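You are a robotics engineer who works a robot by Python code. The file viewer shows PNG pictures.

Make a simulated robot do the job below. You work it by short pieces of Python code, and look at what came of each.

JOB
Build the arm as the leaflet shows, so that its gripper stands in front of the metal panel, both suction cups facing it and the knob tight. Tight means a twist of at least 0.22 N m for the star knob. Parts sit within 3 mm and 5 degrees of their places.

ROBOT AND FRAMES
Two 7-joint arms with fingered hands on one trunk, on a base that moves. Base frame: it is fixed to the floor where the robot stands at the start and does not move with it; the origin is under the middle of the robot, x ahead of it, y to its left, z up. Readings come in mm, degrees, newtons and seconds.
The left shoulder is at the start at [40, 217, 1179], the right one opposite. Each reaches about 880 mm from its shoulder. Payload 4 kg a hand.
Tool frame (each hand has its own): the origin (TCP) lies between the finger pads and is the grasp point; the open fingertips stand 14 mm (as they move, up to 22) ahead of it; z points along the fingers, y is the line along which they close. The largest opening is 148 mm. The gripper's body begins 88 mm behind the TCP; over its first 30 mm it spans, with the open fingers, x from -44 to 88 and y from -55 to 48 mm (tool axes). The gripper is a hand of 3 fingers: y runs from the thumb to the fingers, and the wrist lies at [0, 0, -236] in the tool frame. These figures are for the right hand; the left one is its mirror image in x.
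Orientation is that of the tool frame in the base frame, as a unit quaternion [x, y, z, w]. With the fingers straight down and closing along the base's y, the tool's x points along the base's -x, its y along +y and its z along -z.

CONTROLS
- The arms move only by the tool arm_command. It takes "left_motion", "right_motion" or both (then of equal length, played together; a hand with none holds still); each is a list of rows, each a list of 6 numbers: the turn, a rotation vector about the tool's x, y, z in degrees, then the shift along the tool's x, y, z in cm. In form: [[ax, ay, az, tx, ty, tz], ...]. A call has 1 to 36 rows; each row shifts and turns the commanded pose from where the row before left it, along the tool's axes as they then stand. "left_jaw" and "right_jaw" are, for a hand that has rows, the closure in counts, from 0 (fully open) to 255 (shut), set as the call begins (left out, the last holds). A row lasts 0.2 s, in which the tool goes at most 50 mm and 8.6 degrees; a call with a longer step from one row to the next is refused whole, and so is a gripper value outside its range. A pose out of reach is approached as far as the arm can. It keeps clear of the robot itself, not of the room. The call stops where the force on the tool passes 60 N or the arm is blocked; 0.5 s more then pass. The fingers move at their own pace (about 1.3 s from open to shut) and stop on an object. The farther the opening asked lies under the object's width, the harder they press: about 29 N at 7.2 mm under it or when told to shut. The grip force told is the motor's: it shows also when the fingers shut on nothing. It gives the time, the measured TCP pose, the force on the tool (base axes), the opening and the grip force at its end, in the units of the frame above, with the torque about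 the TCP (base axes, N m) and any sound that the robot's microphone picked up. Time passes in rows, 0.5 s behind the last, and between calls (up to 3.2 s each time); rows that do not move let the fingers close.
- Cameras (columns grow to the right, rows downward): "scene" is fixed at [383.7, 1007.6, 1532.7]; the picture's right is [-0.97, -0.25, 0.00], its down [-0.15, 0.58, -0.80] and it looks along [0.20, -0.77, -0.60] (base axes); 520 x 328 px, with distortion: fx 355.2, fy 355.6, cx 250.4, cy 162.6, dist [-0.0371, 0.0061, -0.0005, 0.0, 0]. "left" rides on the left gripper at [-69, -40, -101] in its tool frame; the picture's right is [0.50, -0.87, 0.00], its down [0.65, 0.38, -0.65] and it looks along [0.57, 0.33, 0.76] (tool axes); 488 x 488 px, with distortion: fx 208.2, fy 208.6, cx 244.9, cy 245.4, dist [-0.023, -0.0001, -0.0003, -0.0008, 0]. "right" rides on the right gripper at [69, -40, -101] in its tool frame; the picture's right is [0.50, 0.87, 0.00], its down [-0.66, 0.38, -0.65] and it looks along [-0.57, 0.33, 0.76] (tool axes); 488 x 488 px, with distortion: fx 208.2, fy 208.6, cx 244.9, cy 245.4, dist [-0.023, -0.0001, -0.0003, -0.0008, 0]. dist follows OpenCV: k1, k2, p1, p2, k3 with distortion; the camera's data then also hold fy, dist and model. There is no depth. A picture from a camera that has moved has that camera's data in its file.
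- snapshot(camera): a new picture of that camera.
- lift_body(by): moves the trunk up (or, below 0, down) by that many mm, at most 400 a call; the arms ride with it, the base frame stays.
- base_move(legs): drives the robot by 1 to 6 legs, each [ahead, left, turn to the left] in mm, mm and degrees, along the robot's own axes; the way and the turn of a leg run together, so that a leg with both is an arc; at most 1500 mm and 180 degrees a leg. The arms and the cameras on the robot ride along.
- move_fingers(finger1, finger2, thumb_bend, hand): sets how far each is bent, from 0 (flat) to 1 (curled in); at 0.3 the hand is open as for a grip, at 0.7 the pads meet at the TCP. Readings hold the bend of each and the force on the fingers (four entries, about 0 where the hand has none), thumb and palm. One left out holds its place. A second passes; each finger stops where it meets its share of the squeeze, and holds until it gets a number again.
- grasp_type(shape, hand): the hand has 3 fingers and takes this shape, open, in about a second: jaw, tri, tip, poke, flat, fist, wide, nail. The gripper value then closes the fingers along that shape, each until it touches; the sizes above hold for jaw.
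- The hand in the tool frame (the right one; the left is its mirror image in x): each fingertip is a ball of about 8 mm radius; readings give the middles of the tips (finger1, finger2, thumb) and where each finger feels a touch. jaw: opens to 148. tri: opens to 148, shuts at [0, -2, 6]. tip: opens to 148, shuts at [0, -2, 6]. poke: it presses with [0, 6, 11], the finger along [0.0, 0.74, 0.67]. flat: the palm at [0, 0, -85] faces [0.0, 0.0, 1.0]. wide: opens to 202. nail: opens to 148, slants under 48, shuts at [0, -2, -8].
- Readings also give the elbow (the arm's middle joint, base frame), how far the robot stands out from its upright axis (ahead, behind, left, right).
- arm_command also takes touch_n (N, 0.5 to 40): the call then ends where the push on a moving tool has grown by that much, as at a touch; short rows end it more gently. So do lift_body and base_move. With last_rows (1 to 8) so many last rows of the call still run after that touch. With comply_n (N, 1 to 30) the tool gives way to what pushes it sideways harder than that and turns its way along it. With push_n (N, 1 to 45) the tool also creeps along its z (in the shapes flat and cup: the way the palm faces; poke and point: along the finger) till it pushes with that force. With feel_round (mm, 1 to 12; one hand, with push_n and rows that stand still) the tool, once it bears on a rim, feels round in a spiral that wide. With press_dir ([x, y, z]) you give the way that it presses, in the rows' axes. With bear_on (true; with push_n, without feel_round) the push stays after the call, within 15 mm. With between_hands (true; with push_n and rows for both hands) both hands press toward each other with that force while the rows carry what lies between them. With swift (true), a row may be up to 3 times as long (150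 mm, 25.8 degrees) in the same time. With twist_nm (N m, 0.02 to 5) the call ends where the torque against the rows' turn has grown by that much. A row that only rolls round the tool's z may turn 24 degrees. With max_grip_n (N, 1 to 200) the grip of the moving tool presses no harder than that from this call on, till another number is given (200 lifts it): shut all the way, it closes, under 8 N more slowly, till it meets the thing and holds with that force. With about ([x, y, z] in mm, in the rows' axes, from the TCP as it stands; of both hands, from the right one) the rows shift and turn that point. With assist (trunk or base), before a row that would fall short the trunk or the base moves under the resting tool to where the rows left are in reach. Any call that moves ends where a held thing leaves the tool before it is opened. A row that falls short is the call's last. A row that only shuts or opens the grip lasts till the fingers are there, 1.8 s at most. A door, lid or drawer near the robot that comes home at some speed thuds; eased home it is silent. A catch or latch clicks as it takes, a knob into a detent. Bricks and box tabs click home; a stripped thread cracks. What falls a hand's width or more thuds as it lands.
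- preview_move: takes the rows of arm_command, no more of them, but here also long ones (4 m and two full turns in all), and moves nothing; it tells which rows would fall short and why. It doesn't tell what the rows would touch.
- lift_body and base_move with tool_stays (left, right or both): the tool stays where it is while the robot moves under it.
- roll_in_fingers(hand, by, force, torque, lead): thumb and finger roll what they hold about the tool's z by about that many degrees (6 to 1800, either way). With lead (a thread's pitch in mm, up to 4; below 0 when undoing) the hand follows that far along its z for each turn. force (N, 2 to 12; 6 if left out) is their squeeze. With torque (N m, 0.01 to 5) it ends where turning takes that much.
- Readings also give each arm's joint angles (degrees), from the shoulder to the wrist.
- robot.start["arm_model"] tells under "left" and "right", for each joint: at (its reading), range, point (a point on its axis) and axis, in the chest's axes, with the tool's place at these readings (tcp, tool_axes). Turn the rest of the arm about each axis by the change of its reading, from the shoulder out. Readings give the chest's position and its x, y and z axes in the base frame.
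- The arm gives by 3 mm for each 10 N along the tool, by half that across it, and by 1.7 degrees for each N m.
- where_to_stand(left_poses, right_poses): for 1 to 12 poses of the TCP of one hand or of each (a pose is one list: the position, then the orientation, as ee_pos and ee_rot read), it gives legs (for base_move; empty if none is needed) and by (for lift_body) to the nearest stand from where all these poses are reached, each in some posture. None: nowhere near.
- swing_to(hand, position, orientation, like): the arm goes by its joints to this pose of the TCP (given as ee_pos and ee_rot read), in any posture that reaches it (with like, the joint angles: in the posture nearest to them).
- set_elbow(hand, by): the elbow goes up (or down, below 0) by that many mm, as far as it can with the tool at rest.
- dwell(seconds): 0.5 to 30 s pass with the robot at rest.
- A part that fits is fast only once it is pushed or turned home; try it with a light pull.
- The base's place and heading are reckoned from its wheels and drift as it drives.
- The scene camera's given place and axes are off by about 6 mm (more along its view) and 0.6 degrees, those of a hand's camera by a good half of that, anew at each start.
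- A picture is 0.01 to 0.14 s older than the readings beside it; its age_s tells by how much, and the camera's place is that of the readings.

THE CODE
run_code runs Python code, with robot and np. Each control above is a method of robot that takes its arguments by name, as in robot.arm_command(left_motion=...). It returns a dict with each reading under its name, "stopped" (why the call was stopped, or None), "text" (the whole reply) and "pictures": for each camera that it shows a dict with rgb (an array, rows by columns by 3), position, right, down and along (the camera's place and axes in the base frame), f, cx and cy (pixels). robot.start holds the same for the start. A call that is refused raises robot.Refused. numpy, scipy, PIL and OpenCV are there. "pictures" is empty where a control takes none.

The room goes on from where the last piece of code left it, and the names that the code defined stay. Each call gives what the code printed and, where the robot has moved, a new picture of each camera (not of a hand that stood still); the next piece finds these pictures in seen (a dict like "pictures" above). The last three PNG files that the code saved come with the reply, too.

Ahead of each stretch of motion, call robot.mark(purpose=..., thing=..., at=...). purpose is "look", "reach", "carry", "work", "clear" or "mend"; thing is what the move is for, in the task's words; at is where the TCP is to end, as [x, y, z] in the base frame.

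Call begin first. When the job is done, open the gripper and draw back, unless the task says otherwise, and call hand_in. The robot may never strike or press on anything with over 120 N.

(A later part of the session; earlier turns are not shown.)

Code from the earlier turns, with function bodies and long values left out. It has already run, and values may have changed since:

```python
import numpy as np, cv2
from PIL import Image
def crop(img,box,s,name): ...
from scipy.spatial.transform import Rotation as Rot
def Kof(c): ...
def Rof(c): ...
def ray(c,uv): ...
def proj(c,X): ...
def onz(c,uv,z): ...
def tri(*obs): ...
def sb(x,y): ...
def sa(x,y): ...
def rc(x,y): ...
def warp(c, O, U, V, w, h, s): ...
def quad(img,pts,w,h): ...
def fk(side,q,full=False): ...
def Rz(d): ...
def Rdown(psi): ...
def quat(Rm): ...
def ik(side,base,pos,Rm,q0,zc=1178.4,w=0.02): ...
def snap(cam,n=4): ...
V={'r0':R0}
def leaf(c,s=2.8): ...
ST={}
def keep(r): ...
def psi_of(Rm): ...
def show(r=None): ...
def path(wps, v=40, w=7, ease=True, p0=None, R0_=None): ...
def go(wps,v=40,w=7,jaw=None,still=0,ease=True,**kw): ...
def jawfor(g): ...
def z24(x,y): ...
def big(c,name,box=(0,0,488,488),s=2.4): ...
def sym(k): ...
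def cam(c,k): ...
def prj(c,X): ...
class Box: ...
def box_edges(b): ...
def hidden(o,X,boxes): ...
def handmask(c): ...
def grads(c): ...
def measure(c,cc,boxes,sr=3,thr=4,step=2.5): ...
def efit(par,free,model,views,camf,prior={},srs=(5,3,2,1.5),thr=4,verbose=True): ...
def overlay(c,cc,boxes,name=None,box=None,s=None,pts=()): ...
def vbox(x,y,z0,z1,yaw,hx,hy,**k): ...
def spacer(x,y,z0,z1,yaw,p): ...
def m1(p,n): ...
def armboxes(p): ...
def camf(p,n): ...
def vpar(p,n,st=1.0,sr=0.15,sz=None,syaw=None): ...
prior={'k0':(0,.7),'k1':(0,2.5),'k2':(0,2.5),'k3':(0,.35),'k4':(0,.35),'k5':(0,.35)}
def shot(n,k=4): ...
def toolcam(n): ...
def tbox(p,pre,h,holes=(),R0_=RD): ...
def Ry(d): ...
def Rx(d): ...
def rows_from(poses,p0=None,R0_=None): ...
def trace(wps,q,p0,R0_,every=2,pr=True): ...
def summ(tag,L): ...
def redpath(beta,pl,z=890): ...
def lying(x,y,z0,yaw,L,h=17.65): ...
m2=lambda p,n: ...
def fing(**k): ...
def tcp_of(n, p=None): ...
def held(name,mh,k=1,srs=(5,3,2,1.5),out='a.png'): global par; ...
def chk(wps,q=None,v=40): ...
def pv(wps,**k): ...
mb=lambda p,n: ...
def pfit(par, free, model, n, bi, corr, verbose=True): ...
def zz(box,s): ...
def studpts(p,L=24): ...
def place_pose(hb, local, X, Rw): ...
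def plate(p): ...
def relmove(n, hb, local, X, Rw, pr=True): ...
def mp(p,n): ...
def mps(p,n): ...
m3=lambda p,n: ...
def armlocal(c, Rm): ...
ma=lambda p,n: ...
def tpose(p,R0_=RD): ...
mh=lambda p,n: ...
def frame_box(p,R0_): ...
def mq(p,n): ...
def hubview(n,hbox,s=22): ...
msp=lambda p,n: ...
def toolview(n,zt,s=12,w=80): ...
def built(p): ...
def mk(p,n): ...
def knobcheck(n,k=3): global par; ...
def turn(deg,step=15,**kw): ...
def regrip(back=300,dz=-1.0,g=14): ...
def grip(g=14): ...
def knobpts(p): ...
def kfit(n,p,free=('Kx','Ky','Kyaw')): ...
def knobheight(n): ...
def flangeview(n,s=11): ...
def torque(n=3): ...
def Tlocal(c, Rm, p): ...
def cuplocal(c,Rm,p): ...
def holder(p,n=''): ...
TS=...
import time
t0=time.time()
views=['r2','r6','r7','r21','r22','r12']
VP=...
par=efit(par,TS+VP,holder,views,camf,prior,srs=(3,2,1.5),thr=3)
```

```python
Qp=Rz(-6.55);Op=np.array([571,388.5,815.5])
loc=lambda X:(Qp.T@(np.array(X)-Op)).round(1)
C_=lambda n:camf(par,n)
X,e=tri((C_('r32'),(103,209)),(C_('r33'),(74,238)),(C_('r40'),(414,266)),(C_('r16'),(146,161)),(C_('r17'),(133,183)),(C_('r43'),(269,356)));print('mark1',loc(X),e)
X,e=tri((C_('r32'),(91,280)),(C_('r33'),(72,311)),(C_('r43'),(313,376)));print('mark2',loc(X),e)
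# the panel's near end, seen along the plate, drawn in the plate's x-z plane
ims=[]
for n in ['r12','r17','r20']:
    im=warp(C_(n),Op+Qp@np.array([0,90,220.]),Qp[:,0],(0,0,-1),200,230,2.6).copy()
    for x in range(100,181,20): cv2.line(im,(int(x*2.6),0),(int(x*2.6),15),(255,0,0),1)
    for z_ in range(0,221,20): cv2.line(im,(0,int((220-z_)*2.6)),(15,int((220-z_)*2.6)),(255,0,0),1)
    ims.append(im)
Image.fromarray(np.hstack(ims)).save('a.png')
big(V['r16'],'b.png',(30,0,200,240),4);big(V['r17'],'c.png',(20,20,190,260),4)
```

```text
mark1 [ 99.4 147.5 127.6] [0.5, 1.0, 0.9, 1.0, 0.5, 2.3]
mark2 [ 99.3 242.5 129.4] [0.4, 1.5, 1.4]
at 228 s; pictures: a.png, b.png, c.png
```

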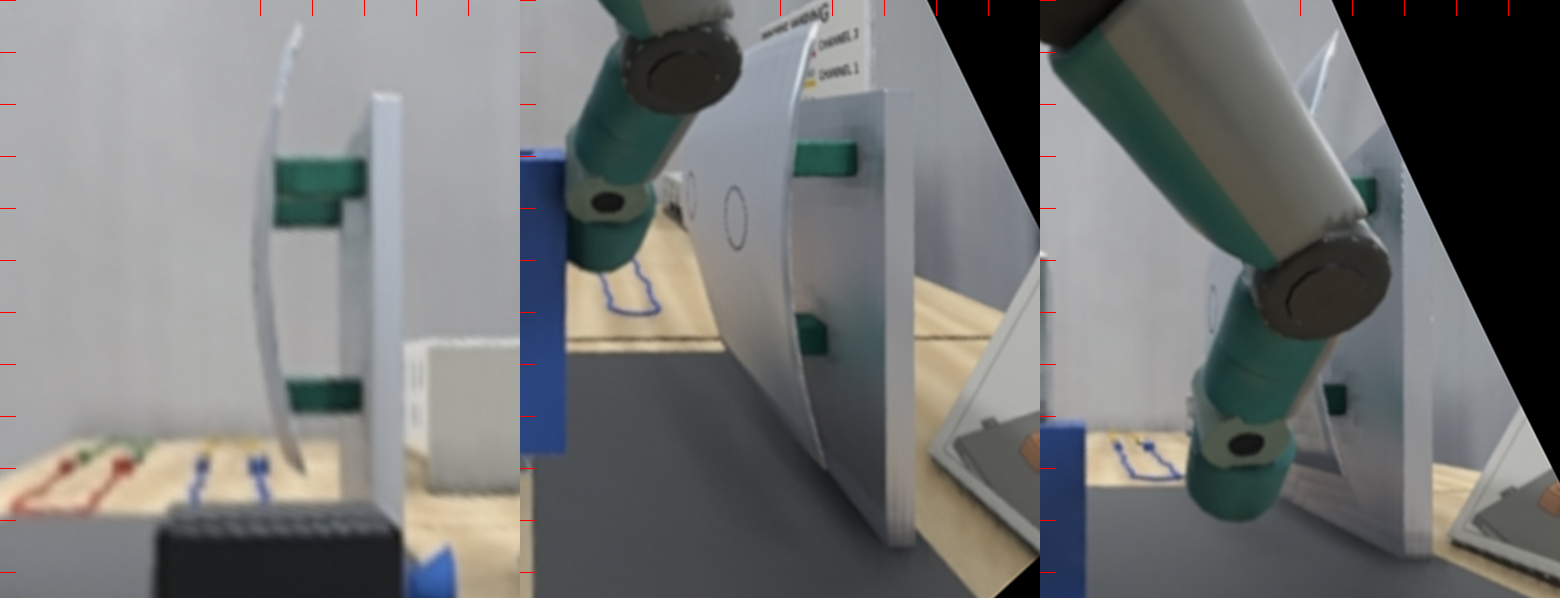

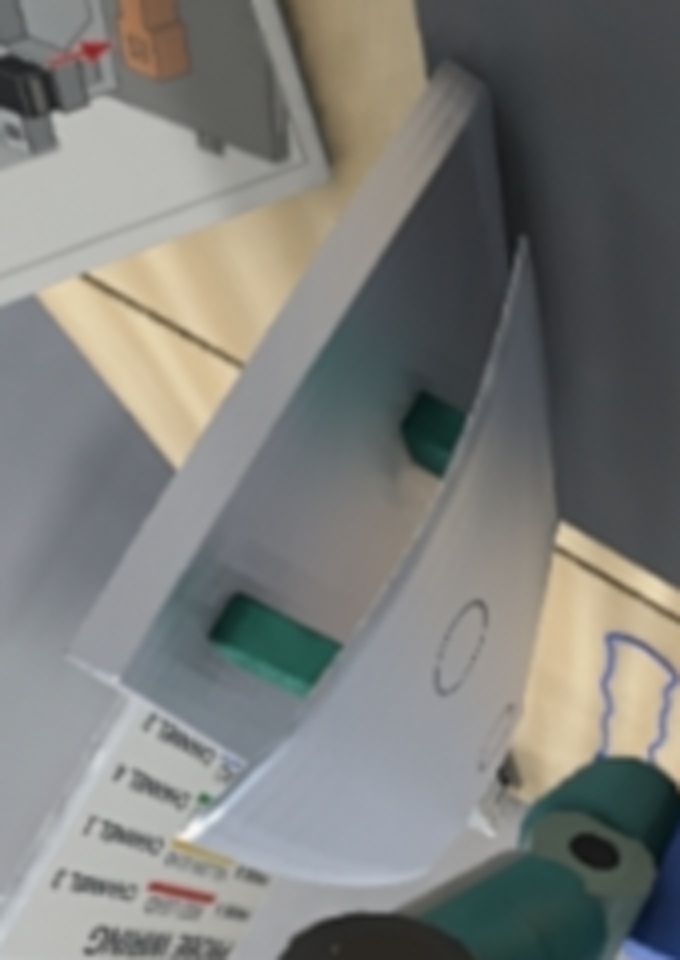

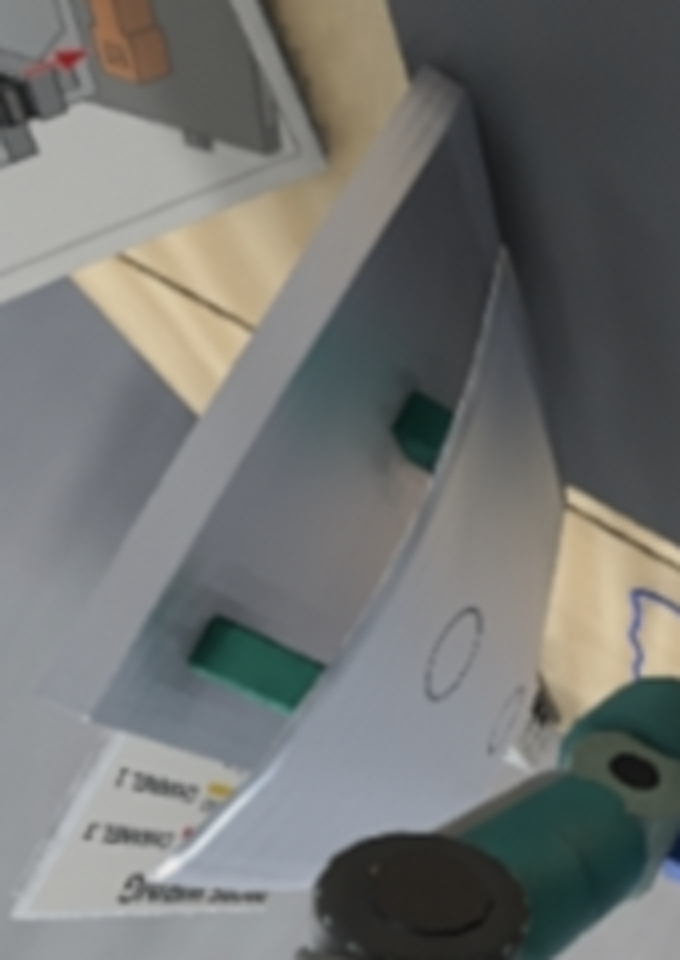

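```python
robot.mark(purpose='clear',thing='star knob',at=[580,370,985])
keep(robot.grasp_type(shape='jaw',hand='right'));show()
shot('r52',3)
robot.mark(purpose='reach',thing='T-piece',at=[657,116,867])
Q=Rz(-6.55);T0=np.array([635.7,118.4,827.3])
wps=[((573,382,972),Rdown(232)),((630,250,970),Rdown(248)),(T0+Q@np.array([20.5,0,46+42]),Rdown(263.45))]
chk(wps);pv(path(wps,38,8))
go(wps,v=38,w=8,jaw=jawfor(100),still=1)
shot('r53');big(V['r53'],'a.png')
p7=efit(par,['Tx','Ty','Hz'],holder,['r53'],camf,prior,srs=(6,4,3,2,1.5),thr=3)
overlay(V['r53'],camf(p7,'r53'),holder(p7),'b.png',box=(120,110,400,330),s=4)
```

```text
t 229.0 stop None p [568.8, 387.4, 937.9] psi -129.69 z [-0.06 -0.41] F [-0.8, -0.2, 0.0] T [-0.01, -0.01, 0.0] gap 138.3 gf 0.1 [0.1, 0.0, 0.0, 0.0, 0.1, 0.1] q [96.6, 35.3, -108.9, 124.1, -120.2, 88.9, -52.4] tips [[64.8, 37.8, 8.0], [-66.8, 38.8, 8.5], [1.0, -76.8, 8.0]]
 end [ 108.   78. -127.  119. -121.   85. -132.    0.  524. -113. 1242.] min|j6| 85.0 maxj4 125.0 j5 -121.0 maxj2 78.0 err 0.0 step 11.0
every row is in reach
t 232.7 stop None p [657.9, 116.0, 916.5] psi -96.97 z [0.18 0.31] F [-0.4, 0.9, 0.6] T [0.0, 0.0, -0.01] gap 99.5 gf 0.0 [0.0, 0.1, 0.0, 0.1, 0.0, 0.1] q [108.1, 79.6, -125.3, 120.4, -121.6, 86.6, -132.0] tips [[49.9, 29.1, 6.2], [-49.7, 28.6, 4.9], [-0.4, -57.8, 6.0]]
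["right joints allow a turn about the tool's z of: [310.0, -40.0]"]
Tx=635.59(0.04)  Ty=117.54(0.03)  Hz=827.36(0.09)
{'r53': (359, 0.35)}
at 233 s; pictures: scene, right, a.png, b.png
```

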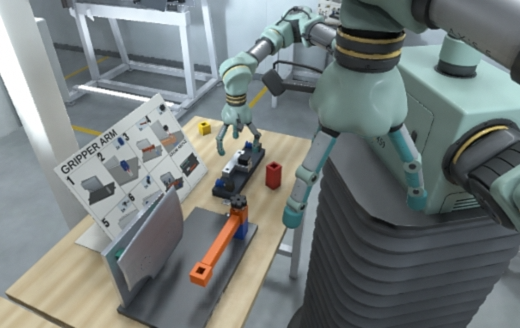

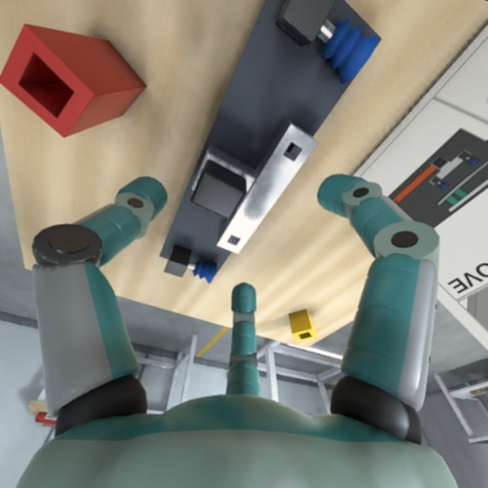

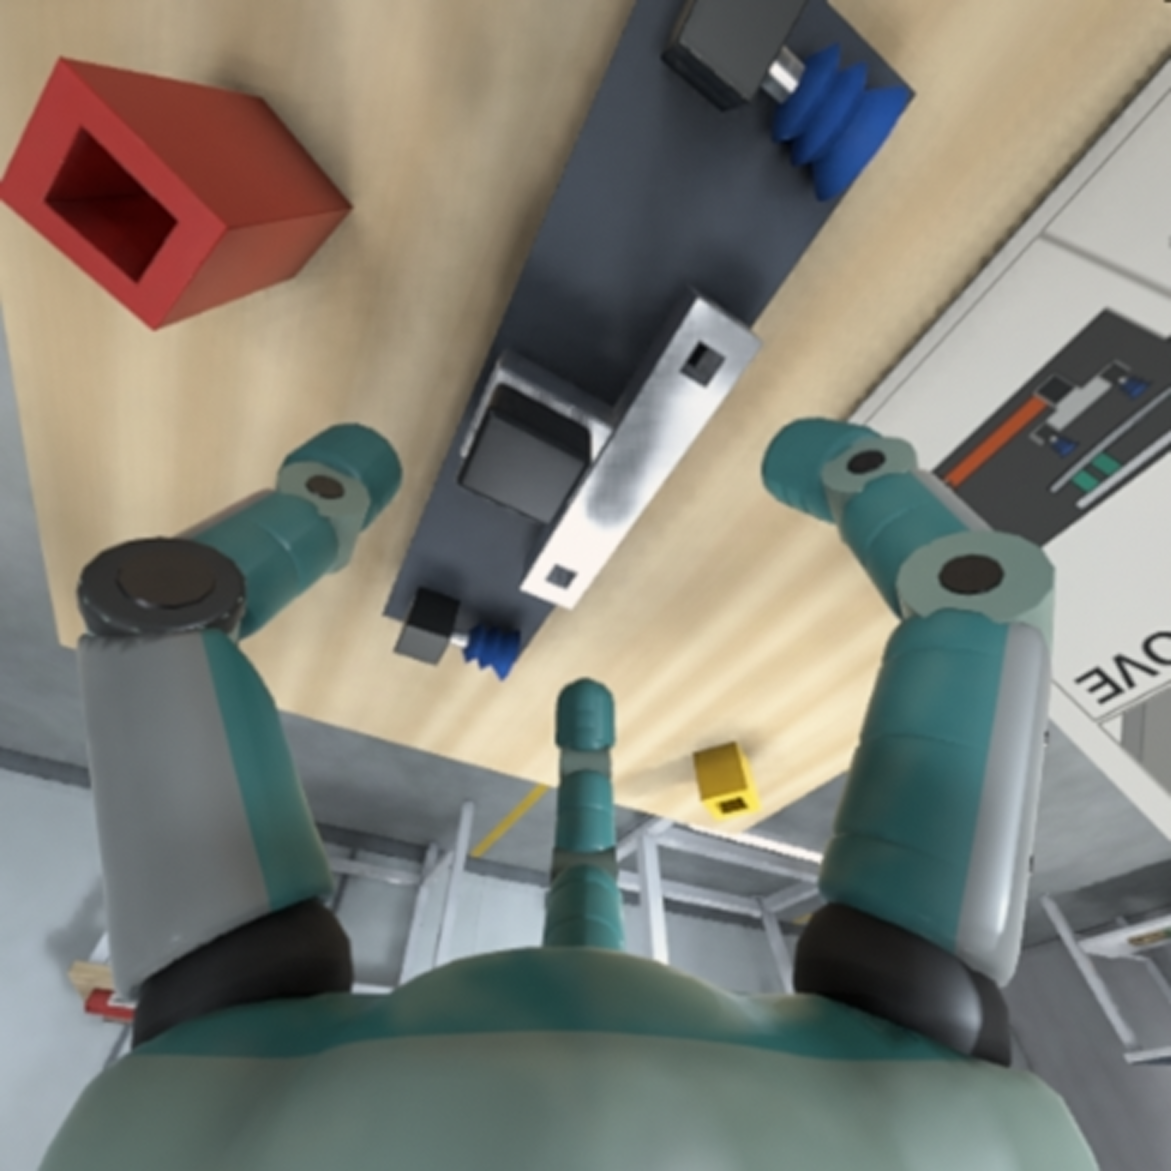

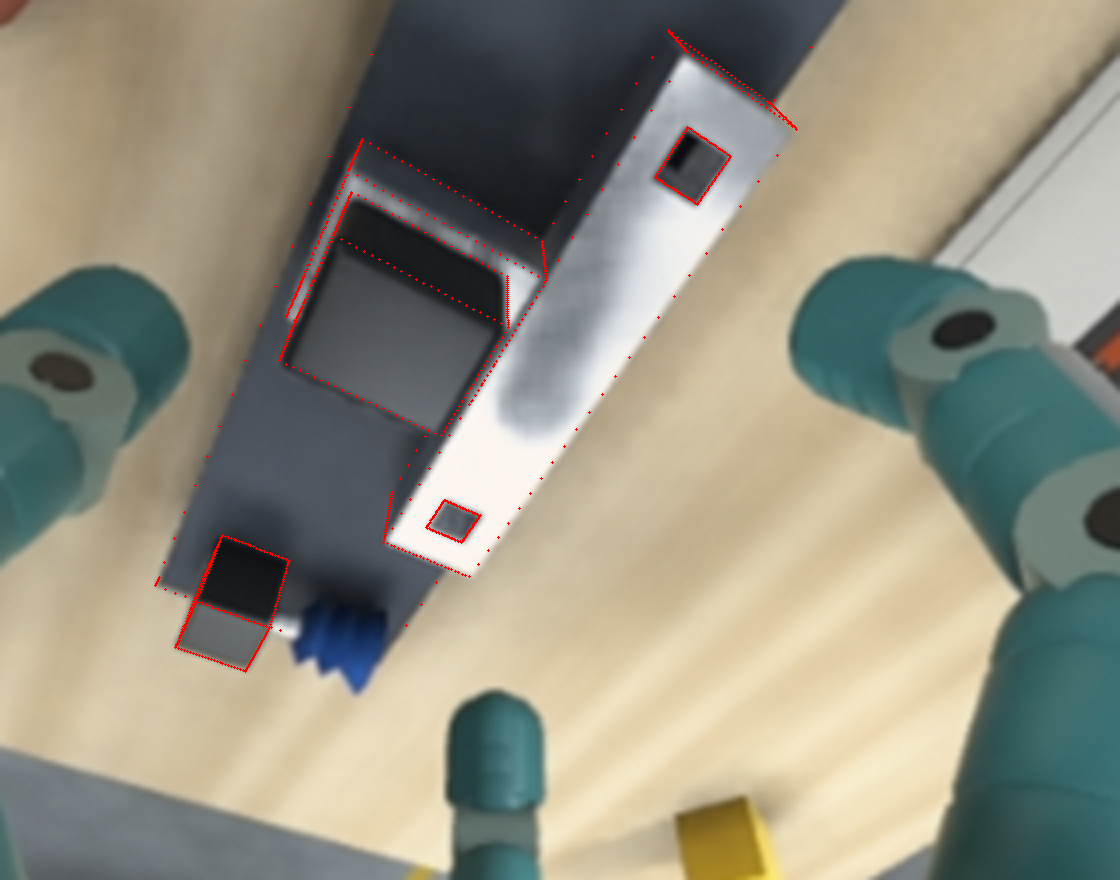

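```python
mT=lambda p,n:Tlocal(np.array([p['Tx'],p['Ty'],p['Hz']]),Rz(p['Hyaw']),p)
VP=vpar(par,'r21',1.3,.1)+vpar(par,'r22',1.3,.1)+vpar(par,'r6',1.3,.1)+vpar(par,'r53',.01,.1)[3:]
par=efit(dict(par,Tx=635.6,Ty=117.5,Hz=827.4),['Tx','Ty','Hz','Hyaw','Ts0','Tsw','Tbx','Tbw','Tbl','Thy','Thh','Tkh','Tkl','Tkw']+VP,mT,['r53','r21','r22','r6'],camf,prior,srs=(2,1.5),thr=3)
fing(finger1=0.678,finger2=0.678)
pt,Rt=tcp_of('r53');off=(ST['p']-pt);print(off)
Q=Rz(par['Hyaw']);T0=np.array([par['Tx'],par['Ty'],par['Hz']])+off*.7;Rg=Rdown(270+par['Hyaw'])
zg=par['Tkh']-6
go([(T0+Q@np.array([par['Tkl']+5,0,zg+22]),Rg),(T0+Q@np.array([par['Tkl']+5,0,zg+1]),Rg),(T0+Q@np.array([par['Tkl']+1,0,zg]),Rg)],v=10,touch_n=4)
shot('r54');p7=efit(par,['Tx','Ty','Hz'],mT,['r54'],camf,prior,srs=(4,3,2,1.5),thr=3);overlay(V['r54'],camf(p7,'r54'),mT(p7,''),'a.png')
pt,Rt=tcp_of('r54');print('T origin in tool',Rt.T@(np.array([p7['Tx'],p7['Ty'],p7['Hz']])-pt))
```

```text
Tx=635.86(0.24)  Ty=117.54(0.29)  Hz=827.14(0.53)  Hyaw=-6.39(0.06)  Ts0=-19.93(0.09)  Tsw=17.09(0.10)  Tbx=37.69(0.12)  Tbw=12.77(0.05)  Tbl=64.94(0.20)  Thy=49.88(0.16)  Thh=5.17(0.04)  Tkh=45.60(0.12)  Tkl=17.39(0.06)  Tkw=13.59(0.06)  r21_0=1.22(0.34)  r21_1=-1.26(0.65)  r21_2=-1.26(0.29)  r21_3=-0.02(0.07)  r21_4=0.03(0.07)  r21_5=0.01(0.06)  r22_0=0.19(0.38)  r22_1=-0.07(0.66)  r22_2=-0.10(0.38)  r22_3=-0.38(0.13)  r22_4=0.04(0.08)  r22_5=-0.12(0.10)  r6_0=0.33(0.41)  r6_1=-1.14(0.60)  r6_2=-0.31(0.40)  r6_3=0.02(0.06)  r6_4=0.08(0.11)  r6_5=0.01(0.06)  r53_3=0.04(0.08)  r53_4=-0.04(0.08)  r53_5=-0.00(0.06)
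{'r53': (234, 0.21), 'r21': (275, 0.26), 'r22': (142, 0.17), 'r6': (182, 0.32)}
t 234.1 stop None p [656.8, 115.7, 916.1] psi -96.97 z [0.1  0.24] F [-0.1, 0.0, -0.1] T [0.0, -0.01, 0.01] gap 51.5 gf 0.0 [0.0, 0.0, 0.0, 0.0, 0.1, 0.1] q [108.0, 79.8, -125.4, 120.5, -121.7, 86.6, -132.0] tips [[13.4, 6.6, 5.6], [-12.5, 8.0, 5.8], [-0.4, -57.8, 6.0]]
  bend [0.66, 0.66, 0.44] touch None
[ 0.31 -1.39 -0.61]
t 236.7 stop None p [654.1, 113.1, 865.5] psi -96.49 z [ 0.32 -0.02] F [-0.1, -0.6, 0.4] T [-0.01, -0.01, 0.0] gap 50.8 gf 0.0 [0.3, 0.1, 0.0, 0.0, 0.1, 0.0] q [98.7, 77.7, -125.0, 118.3, -123.9, 77.9, -127.3] tips [[12.4, 6.9, 5.8], [-11.3, 6.8, 5.9], [-0.4, -57.8, 6.0]]
["right joints allow a turn about the tool's z of: [300.0, -50.0]"]
Tx=635.04(0.04)  Ty=115.86(0.05)  Hz=826.35(0.10)
{'r54': (225, 0.33)}
T origin in tool [  0.84 -18.41  39.45]
at 237 s; pictures: scene, right, a.png
```

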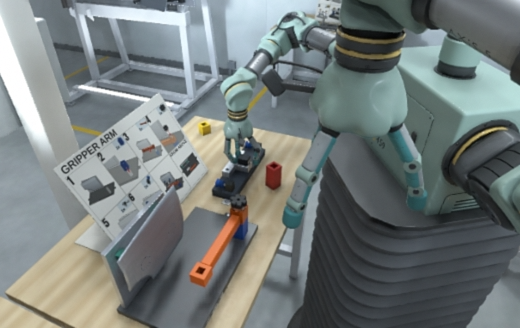

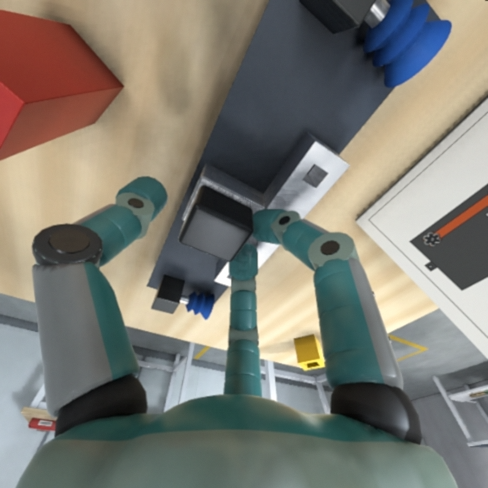

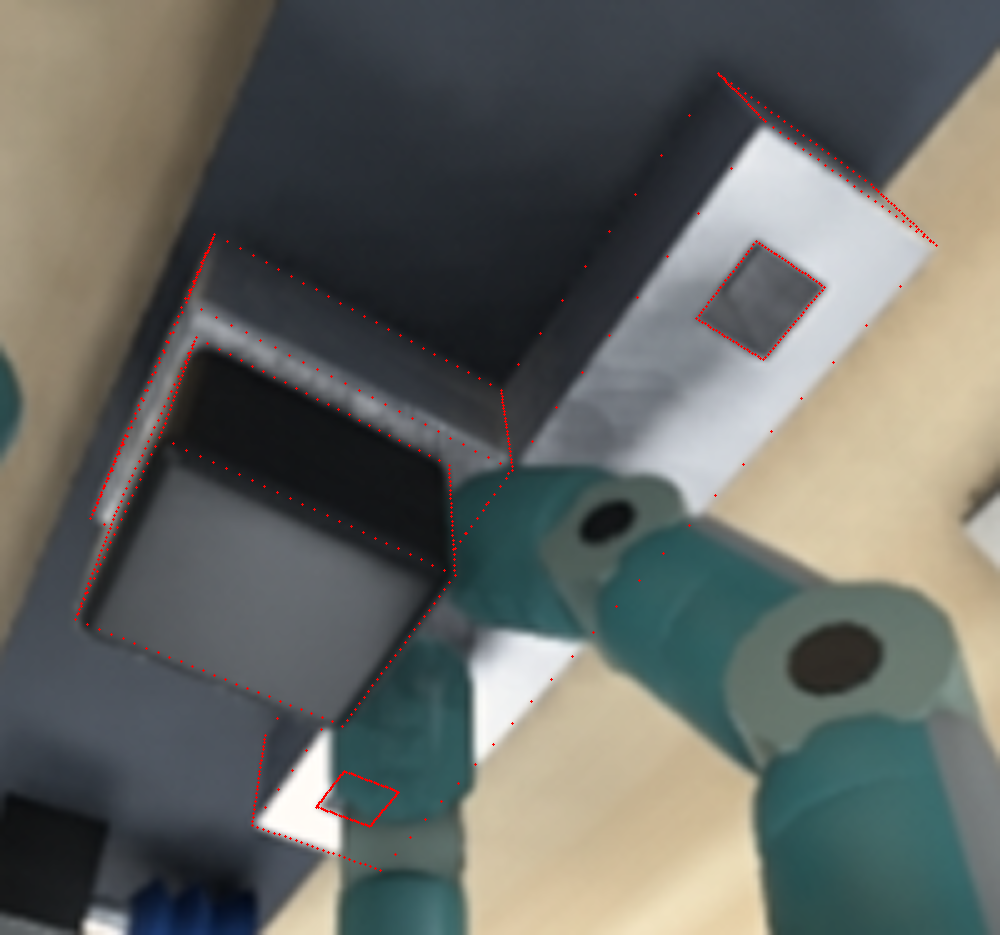

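```python
fing(finger1=0.70,finger2=0.70)
go([(ST['p']+Q@np.array([-2.5,0.8,0]),ST['R'])],v=3)
fing(thumb_bend=0.64)
keep(robot.dwell(seconds=0.5));show();print(ST['r'].get('right_touch'),ST['r']['right_mean force'])
```

```text
t 238.1 stop None p [654.2, 112.8, 865.5] psi -96.49 z [ 0.16 -0.01] F [2.3, -0.2, 0.3] T [-0.01, 0.02, 0.0] gap 49.4 gf 0.4 [0.4, 0.9, 0.0, 0.0, 0.1, 0.0] q [98.7, 77.7, -125.0, 118.3, -123.9, 77.9, -127.4] tips [[10.6, 6.1, 5.4], [-6.7, 5.2, 5.6], [-0.4, -57.8, 6.0]]
  bend [0.68, 0.69, 0.44] touch [[10.4, -2.3, 4.7], [-6.7, -2.3, 5.0], None]
t 238.9 stop None p [653.7, 115.1, 867.0] psi -96.16 z [ 0.4 -0.1] F [3.6, -2.0, 0.4] T [-0.01, -0.05, 0.0] gap 46.4 gf 4.0 [3.8, 3.9, 0.0, 0.0, 0.0, 0.0] q [98.7, 77.7, -124.9, 118.8, -124.3, 77.9, -126.9] tips [[4.9, 3.0, 6.0], [-8.1, 3.2, 6.1], [-0.4, -57.8, 6.0]]
["right joints allow a turn about the tool's z of: [300.0, -50.0]"]
t 240.3 stop None p [649.9, 115.7, 867.7] psi -96.49 z [-0.25 -0.07] F [-1.1, -0.5, 3.0] T [0.0, 0.18, -0.04] gap 32.4 gf 13.9 [7.3, 6.7, 0.0, 0.0, 14.1, 0.0] q [98.8, 77.6, -124.9, 118.7, -123.6, 78.2, -127.2] tips [[7.7, 8.6, 6.8], [-8.1, 8.5, 7.1], [-0.3, -37.5, 10.0]]
  bend [0.68, 0.68, 0.59] touch [[8.0, 3.0, 7.3], [-8.0, 3.6, 6.2], [-0.2, -32.1, 10.7]]
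t 240.8 stop None p [652.4, 115.5, 867.1] psi -96.49 z [-0.25 -0.07] F [1.6, -1.9, 3.4] T [0.02, 0.27, -0.01] gap 32.0 gf 19.9 [9.8, 11.5, 0.0, 0.0, 18.9, 0.0] q [98.8, 77.6, -124.9, 118.5, -123.6, 78.2, -127.2] tips [[9.3, 5.8, 5.9], [-5.2, 6.2, 7.2], [0.3, -39.7, 9.2]]
[[8.6, 0.7, 6.2], [-6.0, 1.3, 6.9], [-0.2, -34.4, 9.6]] [0.28, -1.15, 3.6]
at 241 s; pictures: scene, right
```

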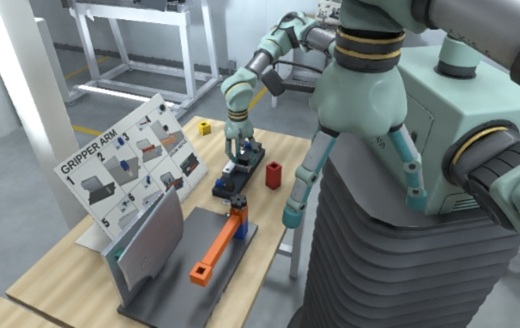

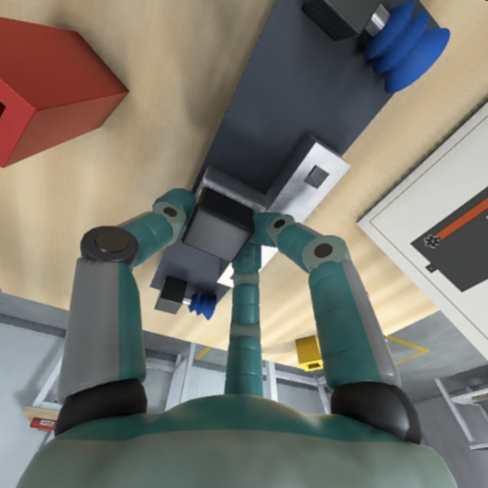

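```python
robot.mark(purpose='carry',thing='T-piece onto the arm',at=[612,585,944])
def about(p,Rm,c,dR,d=(0,0,0)): return c+dR@(p-c)+np.array(d,float),dR@Rm
def Rax(v,d): return Rot.from_rotvec(np.array(v,float)/np.linalg.norm(v)*np.radians(d)).as_matrix()
c0=ST['p']+Q@np.array([-17,0,-42]);
w1=about(ST['p'],ST['R'],ST['p']+Q@np.array([-17,0,-8]),Rax(Q[:,1],2.5),(0,0,3))
go([w1],v=2,w=1,still=2);print(ST['r'].get('right_touch'),ST['r']['right_mean force'])
go([(ST['p']+[0,0,36],ST['R'])],v=4,touch_n=12,still=2);print(ST['r'].get('right_touch'),ST['r'].get('right_mean force'))
RT=np.array([[0,1,0],[1,0,0],[0,0,-1.]]).T
mh=lambda p,n:Tlocal(*tpose(p,RT),p)
par.update(hx=0.5,hy=-15,hz=41.5,hrx=0,hry=0,hrz=0)
held('r55',mh,k=3,srs=(7,5,3,2,1.5))
crop(snap('scene',6)['rgb'],(205,125,285,200),12,'b.png')
```

```text
t 242.2 stop None p [652.7, 115.8, 867.6] psi -96.25 z [-2.1   0.11] F [1.7, -0.4, -3.3] T [0.0, -0.08, 0.0] gap 31.9 gf 19.6 [9.8, 11.0, 0.0, 0.0, 18.1, 0.0] q [98.8, 77.1, -124.6, 116.9, -120.9, 78.9, -129.8] tips [[8.7, 5.1, 5.3], [-6.2, 4.9, 5.7], [0.1, -41.1, 10.0]]
["right joints allow a turn about the tool's z of: [310.0, -40.0]"]
[[8.1, 0.3, 7.6], [-6.5, 0.1, 7.3], [0.0, -36.5, 10.1]] [1.44, -0.12, -2.23]
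t 245.0 stop None p [652.5, 114.3, 903.8] psi -96.25 z [-2.27  0.12] F [0.0, -0.3, -2.7] T [-0.01, 0.02, -0.02] gap 31.7 gf 19.8 [9.4, 10.3, 0.0, 0.0, 19.0, 0.0] q [103.7, 79.2, -122.6, 118.9, -120.3, 86.5, -133.8] tips [[8.7, 5.1, 5.3], [-6.2, 4.9, 5.7], [0.1, -41.1, 10.0]]
["right joints allow a turn about the tool's z of: [310.0, -40.0]"]
[[9.0, -0.1, 6.6], [-4.4, -0.5, 6.6], [0.0, -36.7, 10.1]] [-0.19, 0.05, -2.49]
hx=-0.45(0.09)  hy=-15.75(0.12)  hz=41.20(0.17)  hrx=-1.61(0.20)  hry=-1.46(0.12)  hrz=-1.15(0.10)
{'r55t': (186, 0.34)}
at 245 s; pictures: scene, right, a.png, b.png
```

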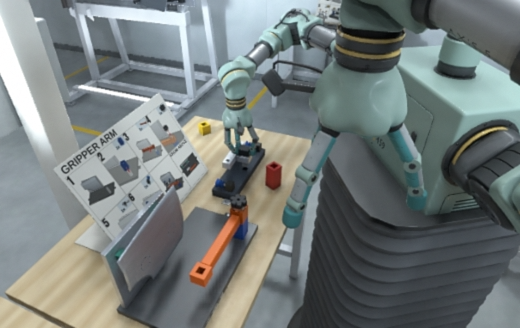

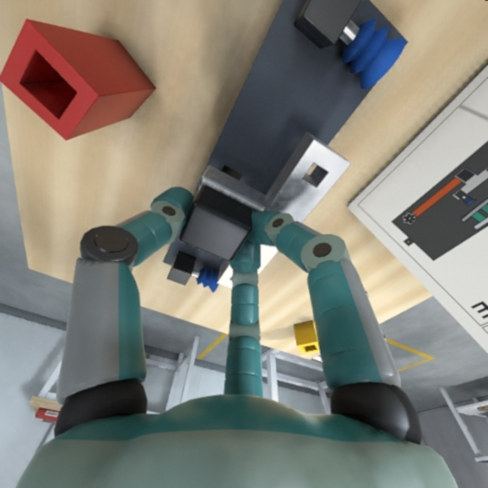

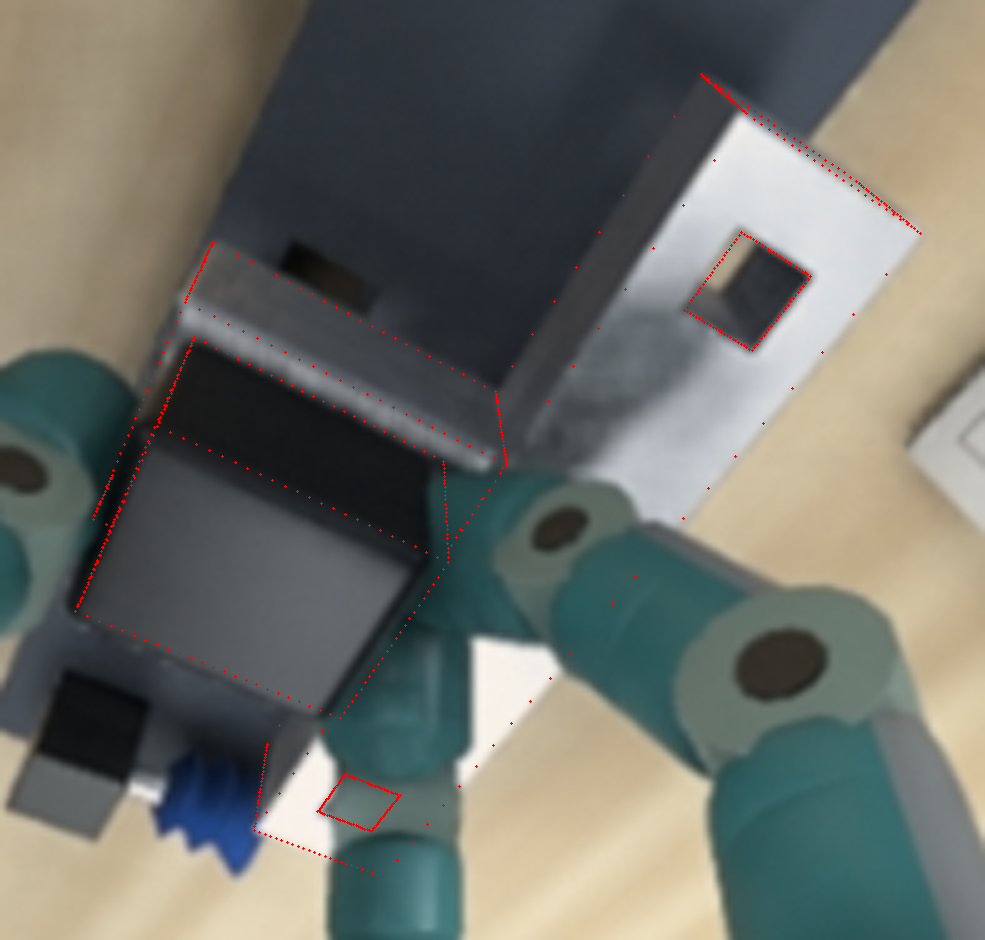

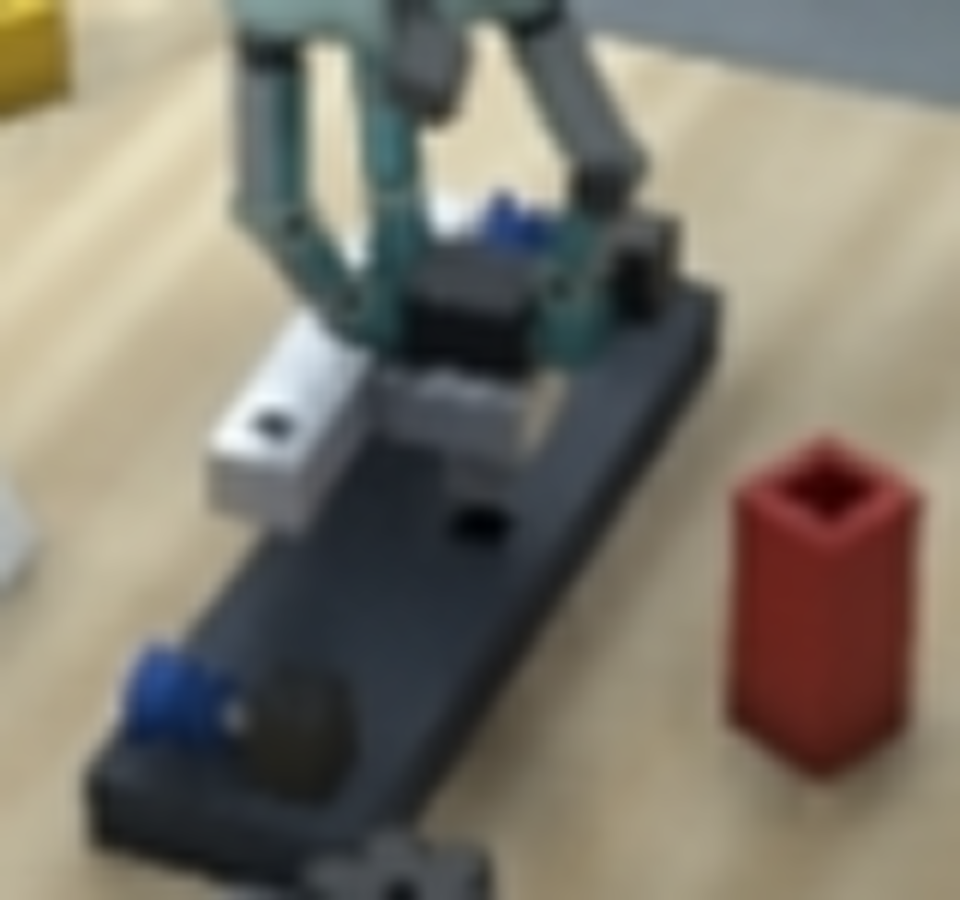

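```python
import inspect
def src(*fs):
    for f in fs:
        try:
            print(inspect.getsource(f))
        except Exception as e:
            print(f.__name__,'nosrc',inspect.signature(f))
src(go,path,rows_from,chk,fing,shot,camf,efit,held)
```

```text
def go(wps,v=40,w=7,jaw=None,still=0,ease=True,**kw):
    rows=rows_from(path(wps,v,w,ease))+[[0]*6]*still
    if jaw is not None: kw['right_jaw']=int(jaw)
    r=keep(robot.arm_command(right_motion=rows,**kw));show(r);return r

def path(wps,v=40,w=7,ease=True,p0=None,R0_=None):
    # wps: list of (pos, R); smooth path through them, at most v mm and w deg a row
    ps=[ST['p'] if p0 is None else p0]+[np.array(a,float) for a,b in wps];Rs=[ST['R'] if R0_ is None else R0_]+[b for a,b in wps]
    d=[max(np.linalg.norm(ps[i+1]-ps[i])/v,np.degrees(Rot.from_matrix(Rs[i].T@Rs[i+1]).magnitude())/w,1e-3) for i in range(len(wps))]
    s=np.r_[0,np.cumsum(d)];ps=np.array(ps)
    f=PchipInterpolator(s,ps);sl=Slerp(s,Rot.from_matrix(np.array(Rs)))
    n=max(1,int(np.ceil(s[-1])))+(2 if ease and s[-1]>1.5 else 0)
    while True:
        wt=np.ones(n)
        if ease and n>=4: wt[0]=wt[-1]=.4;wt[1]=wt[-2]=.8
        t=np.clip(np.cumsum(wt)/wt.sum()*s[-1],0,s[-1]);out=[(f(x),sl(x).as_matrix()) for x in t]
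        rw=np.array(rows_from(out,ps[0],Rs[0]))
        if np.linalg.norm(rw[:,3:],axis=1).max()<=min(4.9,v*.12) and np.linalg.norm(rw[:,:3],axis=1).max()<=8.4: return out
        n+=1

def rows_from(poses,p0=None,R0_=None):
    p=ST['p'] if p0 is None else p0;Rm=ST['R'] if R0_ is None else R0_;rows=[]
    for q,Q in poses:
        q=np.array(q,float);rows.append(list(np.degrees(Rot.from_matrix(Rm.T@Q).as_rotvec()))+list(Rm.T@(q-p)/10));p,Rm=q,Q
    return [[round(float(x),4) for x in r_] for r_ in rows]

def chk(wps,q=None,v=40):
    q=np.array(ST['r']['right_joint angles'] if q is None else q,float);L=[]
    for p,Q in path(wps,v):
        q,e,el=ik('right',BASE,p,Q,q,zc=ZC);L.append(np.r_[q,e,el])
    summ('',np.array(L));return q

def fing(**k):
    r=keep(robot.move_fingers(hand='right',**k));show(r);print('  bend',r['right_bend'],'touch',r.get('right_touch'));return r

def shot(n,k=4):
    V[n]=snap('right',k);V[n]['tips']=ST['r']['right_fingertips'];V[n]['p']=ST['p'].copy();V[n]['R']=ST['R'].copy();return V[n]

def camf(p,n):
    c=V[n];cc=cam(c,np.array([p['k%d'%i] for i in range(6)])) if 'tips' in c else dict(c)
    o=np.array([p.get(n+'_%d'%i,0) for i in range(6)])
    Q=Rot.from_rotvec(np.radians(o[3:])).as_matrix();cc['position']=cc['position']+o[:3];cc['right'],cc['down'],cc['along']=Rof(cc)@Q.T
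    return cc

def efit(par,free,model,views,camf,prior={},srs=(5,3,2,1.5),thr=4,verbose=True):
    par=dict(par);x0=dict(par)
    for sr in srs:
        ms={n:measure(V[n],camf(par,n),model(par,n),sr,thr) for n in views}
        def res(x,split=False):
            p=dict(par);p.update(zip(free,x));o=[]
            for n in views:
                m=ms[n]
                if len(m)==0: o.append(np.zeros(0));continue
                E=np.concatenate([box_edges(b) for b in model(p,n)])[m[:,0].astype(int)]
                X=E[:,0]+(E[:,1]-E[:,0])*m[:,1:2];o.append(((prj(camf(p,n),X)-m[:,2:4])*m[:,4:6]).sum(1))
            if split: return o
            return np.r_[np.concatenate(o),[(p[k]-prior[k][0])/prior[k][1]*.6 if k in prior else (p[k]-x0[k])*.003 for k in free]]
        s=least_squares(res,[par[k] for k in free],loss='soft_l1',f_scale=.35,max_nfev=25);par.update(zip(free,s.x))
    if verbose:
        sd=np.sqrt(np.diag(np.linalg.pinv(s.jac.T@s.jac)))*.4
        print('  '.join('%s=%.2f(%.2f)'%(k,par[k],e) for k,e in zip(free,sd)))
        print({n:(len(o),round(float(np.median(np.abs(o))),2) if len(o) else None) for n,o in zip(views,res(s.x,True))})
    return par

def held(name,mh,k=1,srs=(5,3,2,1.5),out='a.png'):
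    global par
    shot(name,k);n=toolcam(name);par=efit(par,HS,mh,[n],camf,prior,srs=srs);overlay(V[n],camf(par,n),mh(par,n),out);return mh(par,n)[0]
at 245 s; pictures: none, as the robot has not moved
```

```python
shot('r56',6);big(V['r56'],'a.png')
s=snap('scene',4);V['s56']=s;crop(s['rgb'],(0,0,520,328),2.4,'b.png')
n=toolcam('r56');overlay(V[n],camf(par,n),mh(par,n),'c.png');show()
```

```text
t 245.0 stop None p [652.5, 114.3, 903.8] psi -96.25 z [-2.27  0.12] F [0.0, -0.3, -2.7] T [-0.01, 0.02, -0.02] gap 31.7 gf 19.8 [9.4, 10.3, 0.0, 0.0, 19.0, 0.0] q [103.7, 79.2, -122.6, 118.9, -120.3, 86.5, -133.8] tips [[8.7, 5.1, 5.3], [-6.2, 4.9, 5.7], [0.1, -41.1, 10.0]]
["right joints allow a turn about the tool's z of: [310.0, -40.0]"]
at 245 s; pictures: a.png, b.png, c.png
```

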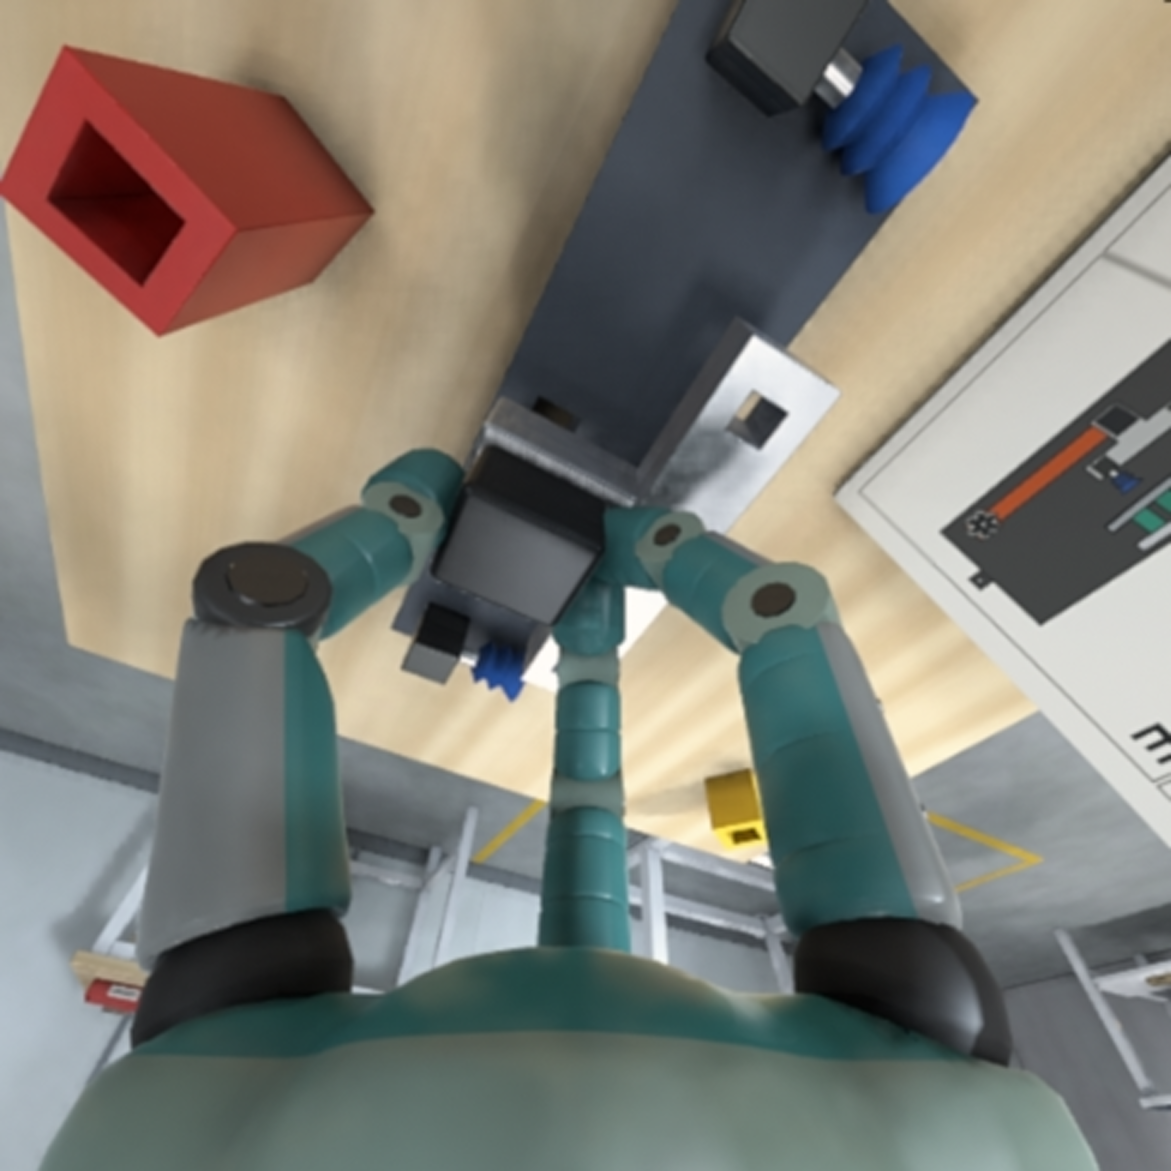

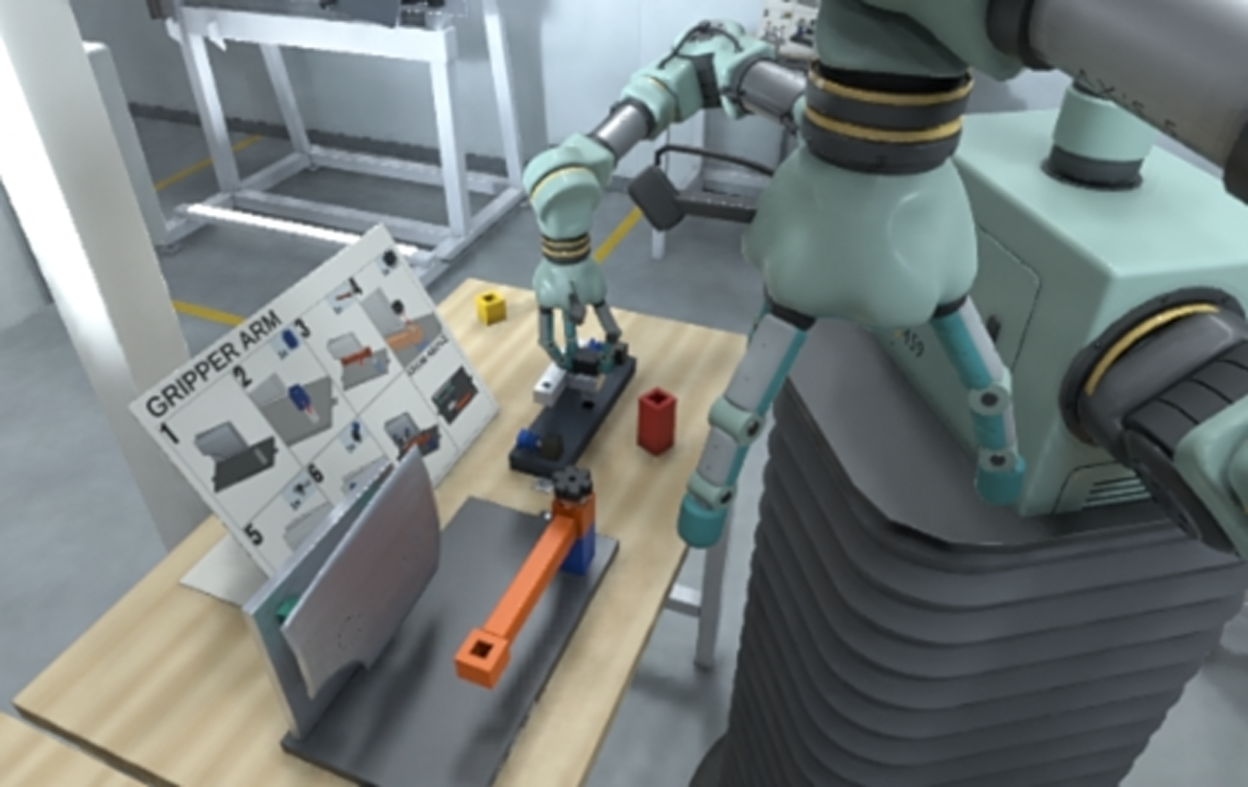

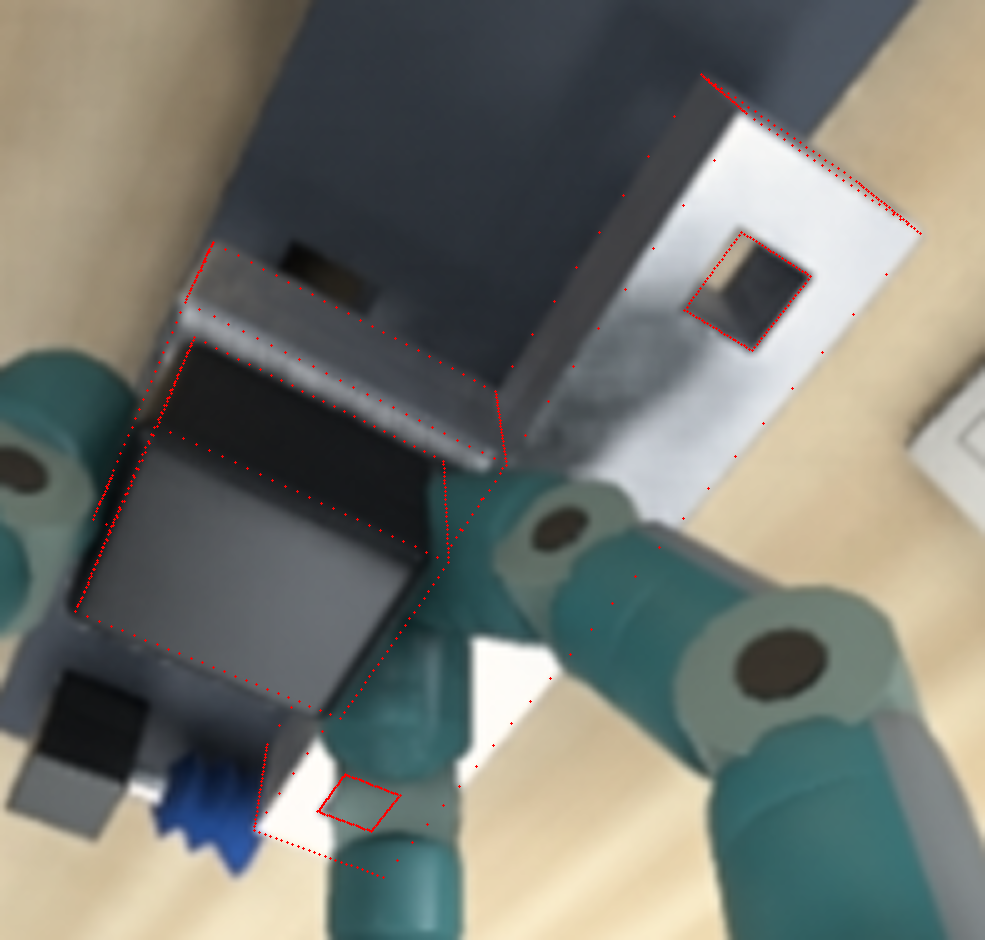

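```python
def gam(im,g=0.55): return (255*(im/255.)**g).astype(np.uint8)
# holder fit in r56 (only slab + cups), then socket warp
def hold2(p,n=''):
    Q=Rz(p['Hyaw']);o=np.array([p['Tx'],p['Ty'],p['Hz']]);hc=o+Q@np.array([p['Hcx'],p['Hcy'],0])
    B=[vbox(hc[0],hc[1],p['Hz']-p['Hth'],p['Hz'],p['Hyaw'],p['Hhx'],p['Hhy'])]+cuplocal(o+Q@np.array([p['C1x'],p['C1y'],0]),Q,p)+cuplocal(o+Q@np.array([p['C2x'],p['C2y'],0]),Q,p)
    pt,Rt=tcp_of('r56')
    for b in mh(p,''): B.append(Box(pt+Rt@b.c,Rt@b.R,b.h*1.08,ghost=True))
    return B
for i in range(6): par['r56_%d'%i]=0
p2=efit(par,['r56_0','r56_1','r56_2'],hold2,['r56'],camf,{'r56_2':(0,1)},srs=(4,3,2))
c=camf(p2,'r56');Q=Rz(par['Hyaw']);o=np.array([par['Tx'],par['Ty'],par['Hz']])
im=warp(c,o+Q@np.array([-40,40,0]),Q[:,0],-Q[:,1],80,80,12).copy();im=gam(im)
for k in range(0,81,10):
    cv2.line(im,(k*12,0),(k*12,960),(0,255,0) if k==40 else (0,90,0),1);cv2.line(im,(0,k*12),(960,k*12),(0,255,0) if k==40 else (0,90,0),1)
Image.fromarray(im).save('a.png')
overlay(V['r56'],c,hold2(p2),'b.png')
crop(gam(V['s56']['rgb']),(205,130,275,200),14,'c.png')
```

```text
r56_0=0.01(0.06)  r56_1=0.41(0.04)  r56_2=-0.28(0.17)
{'r56': (116, 0.32)}
at 245 s; pictures: a.png, b.png, c.png
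```

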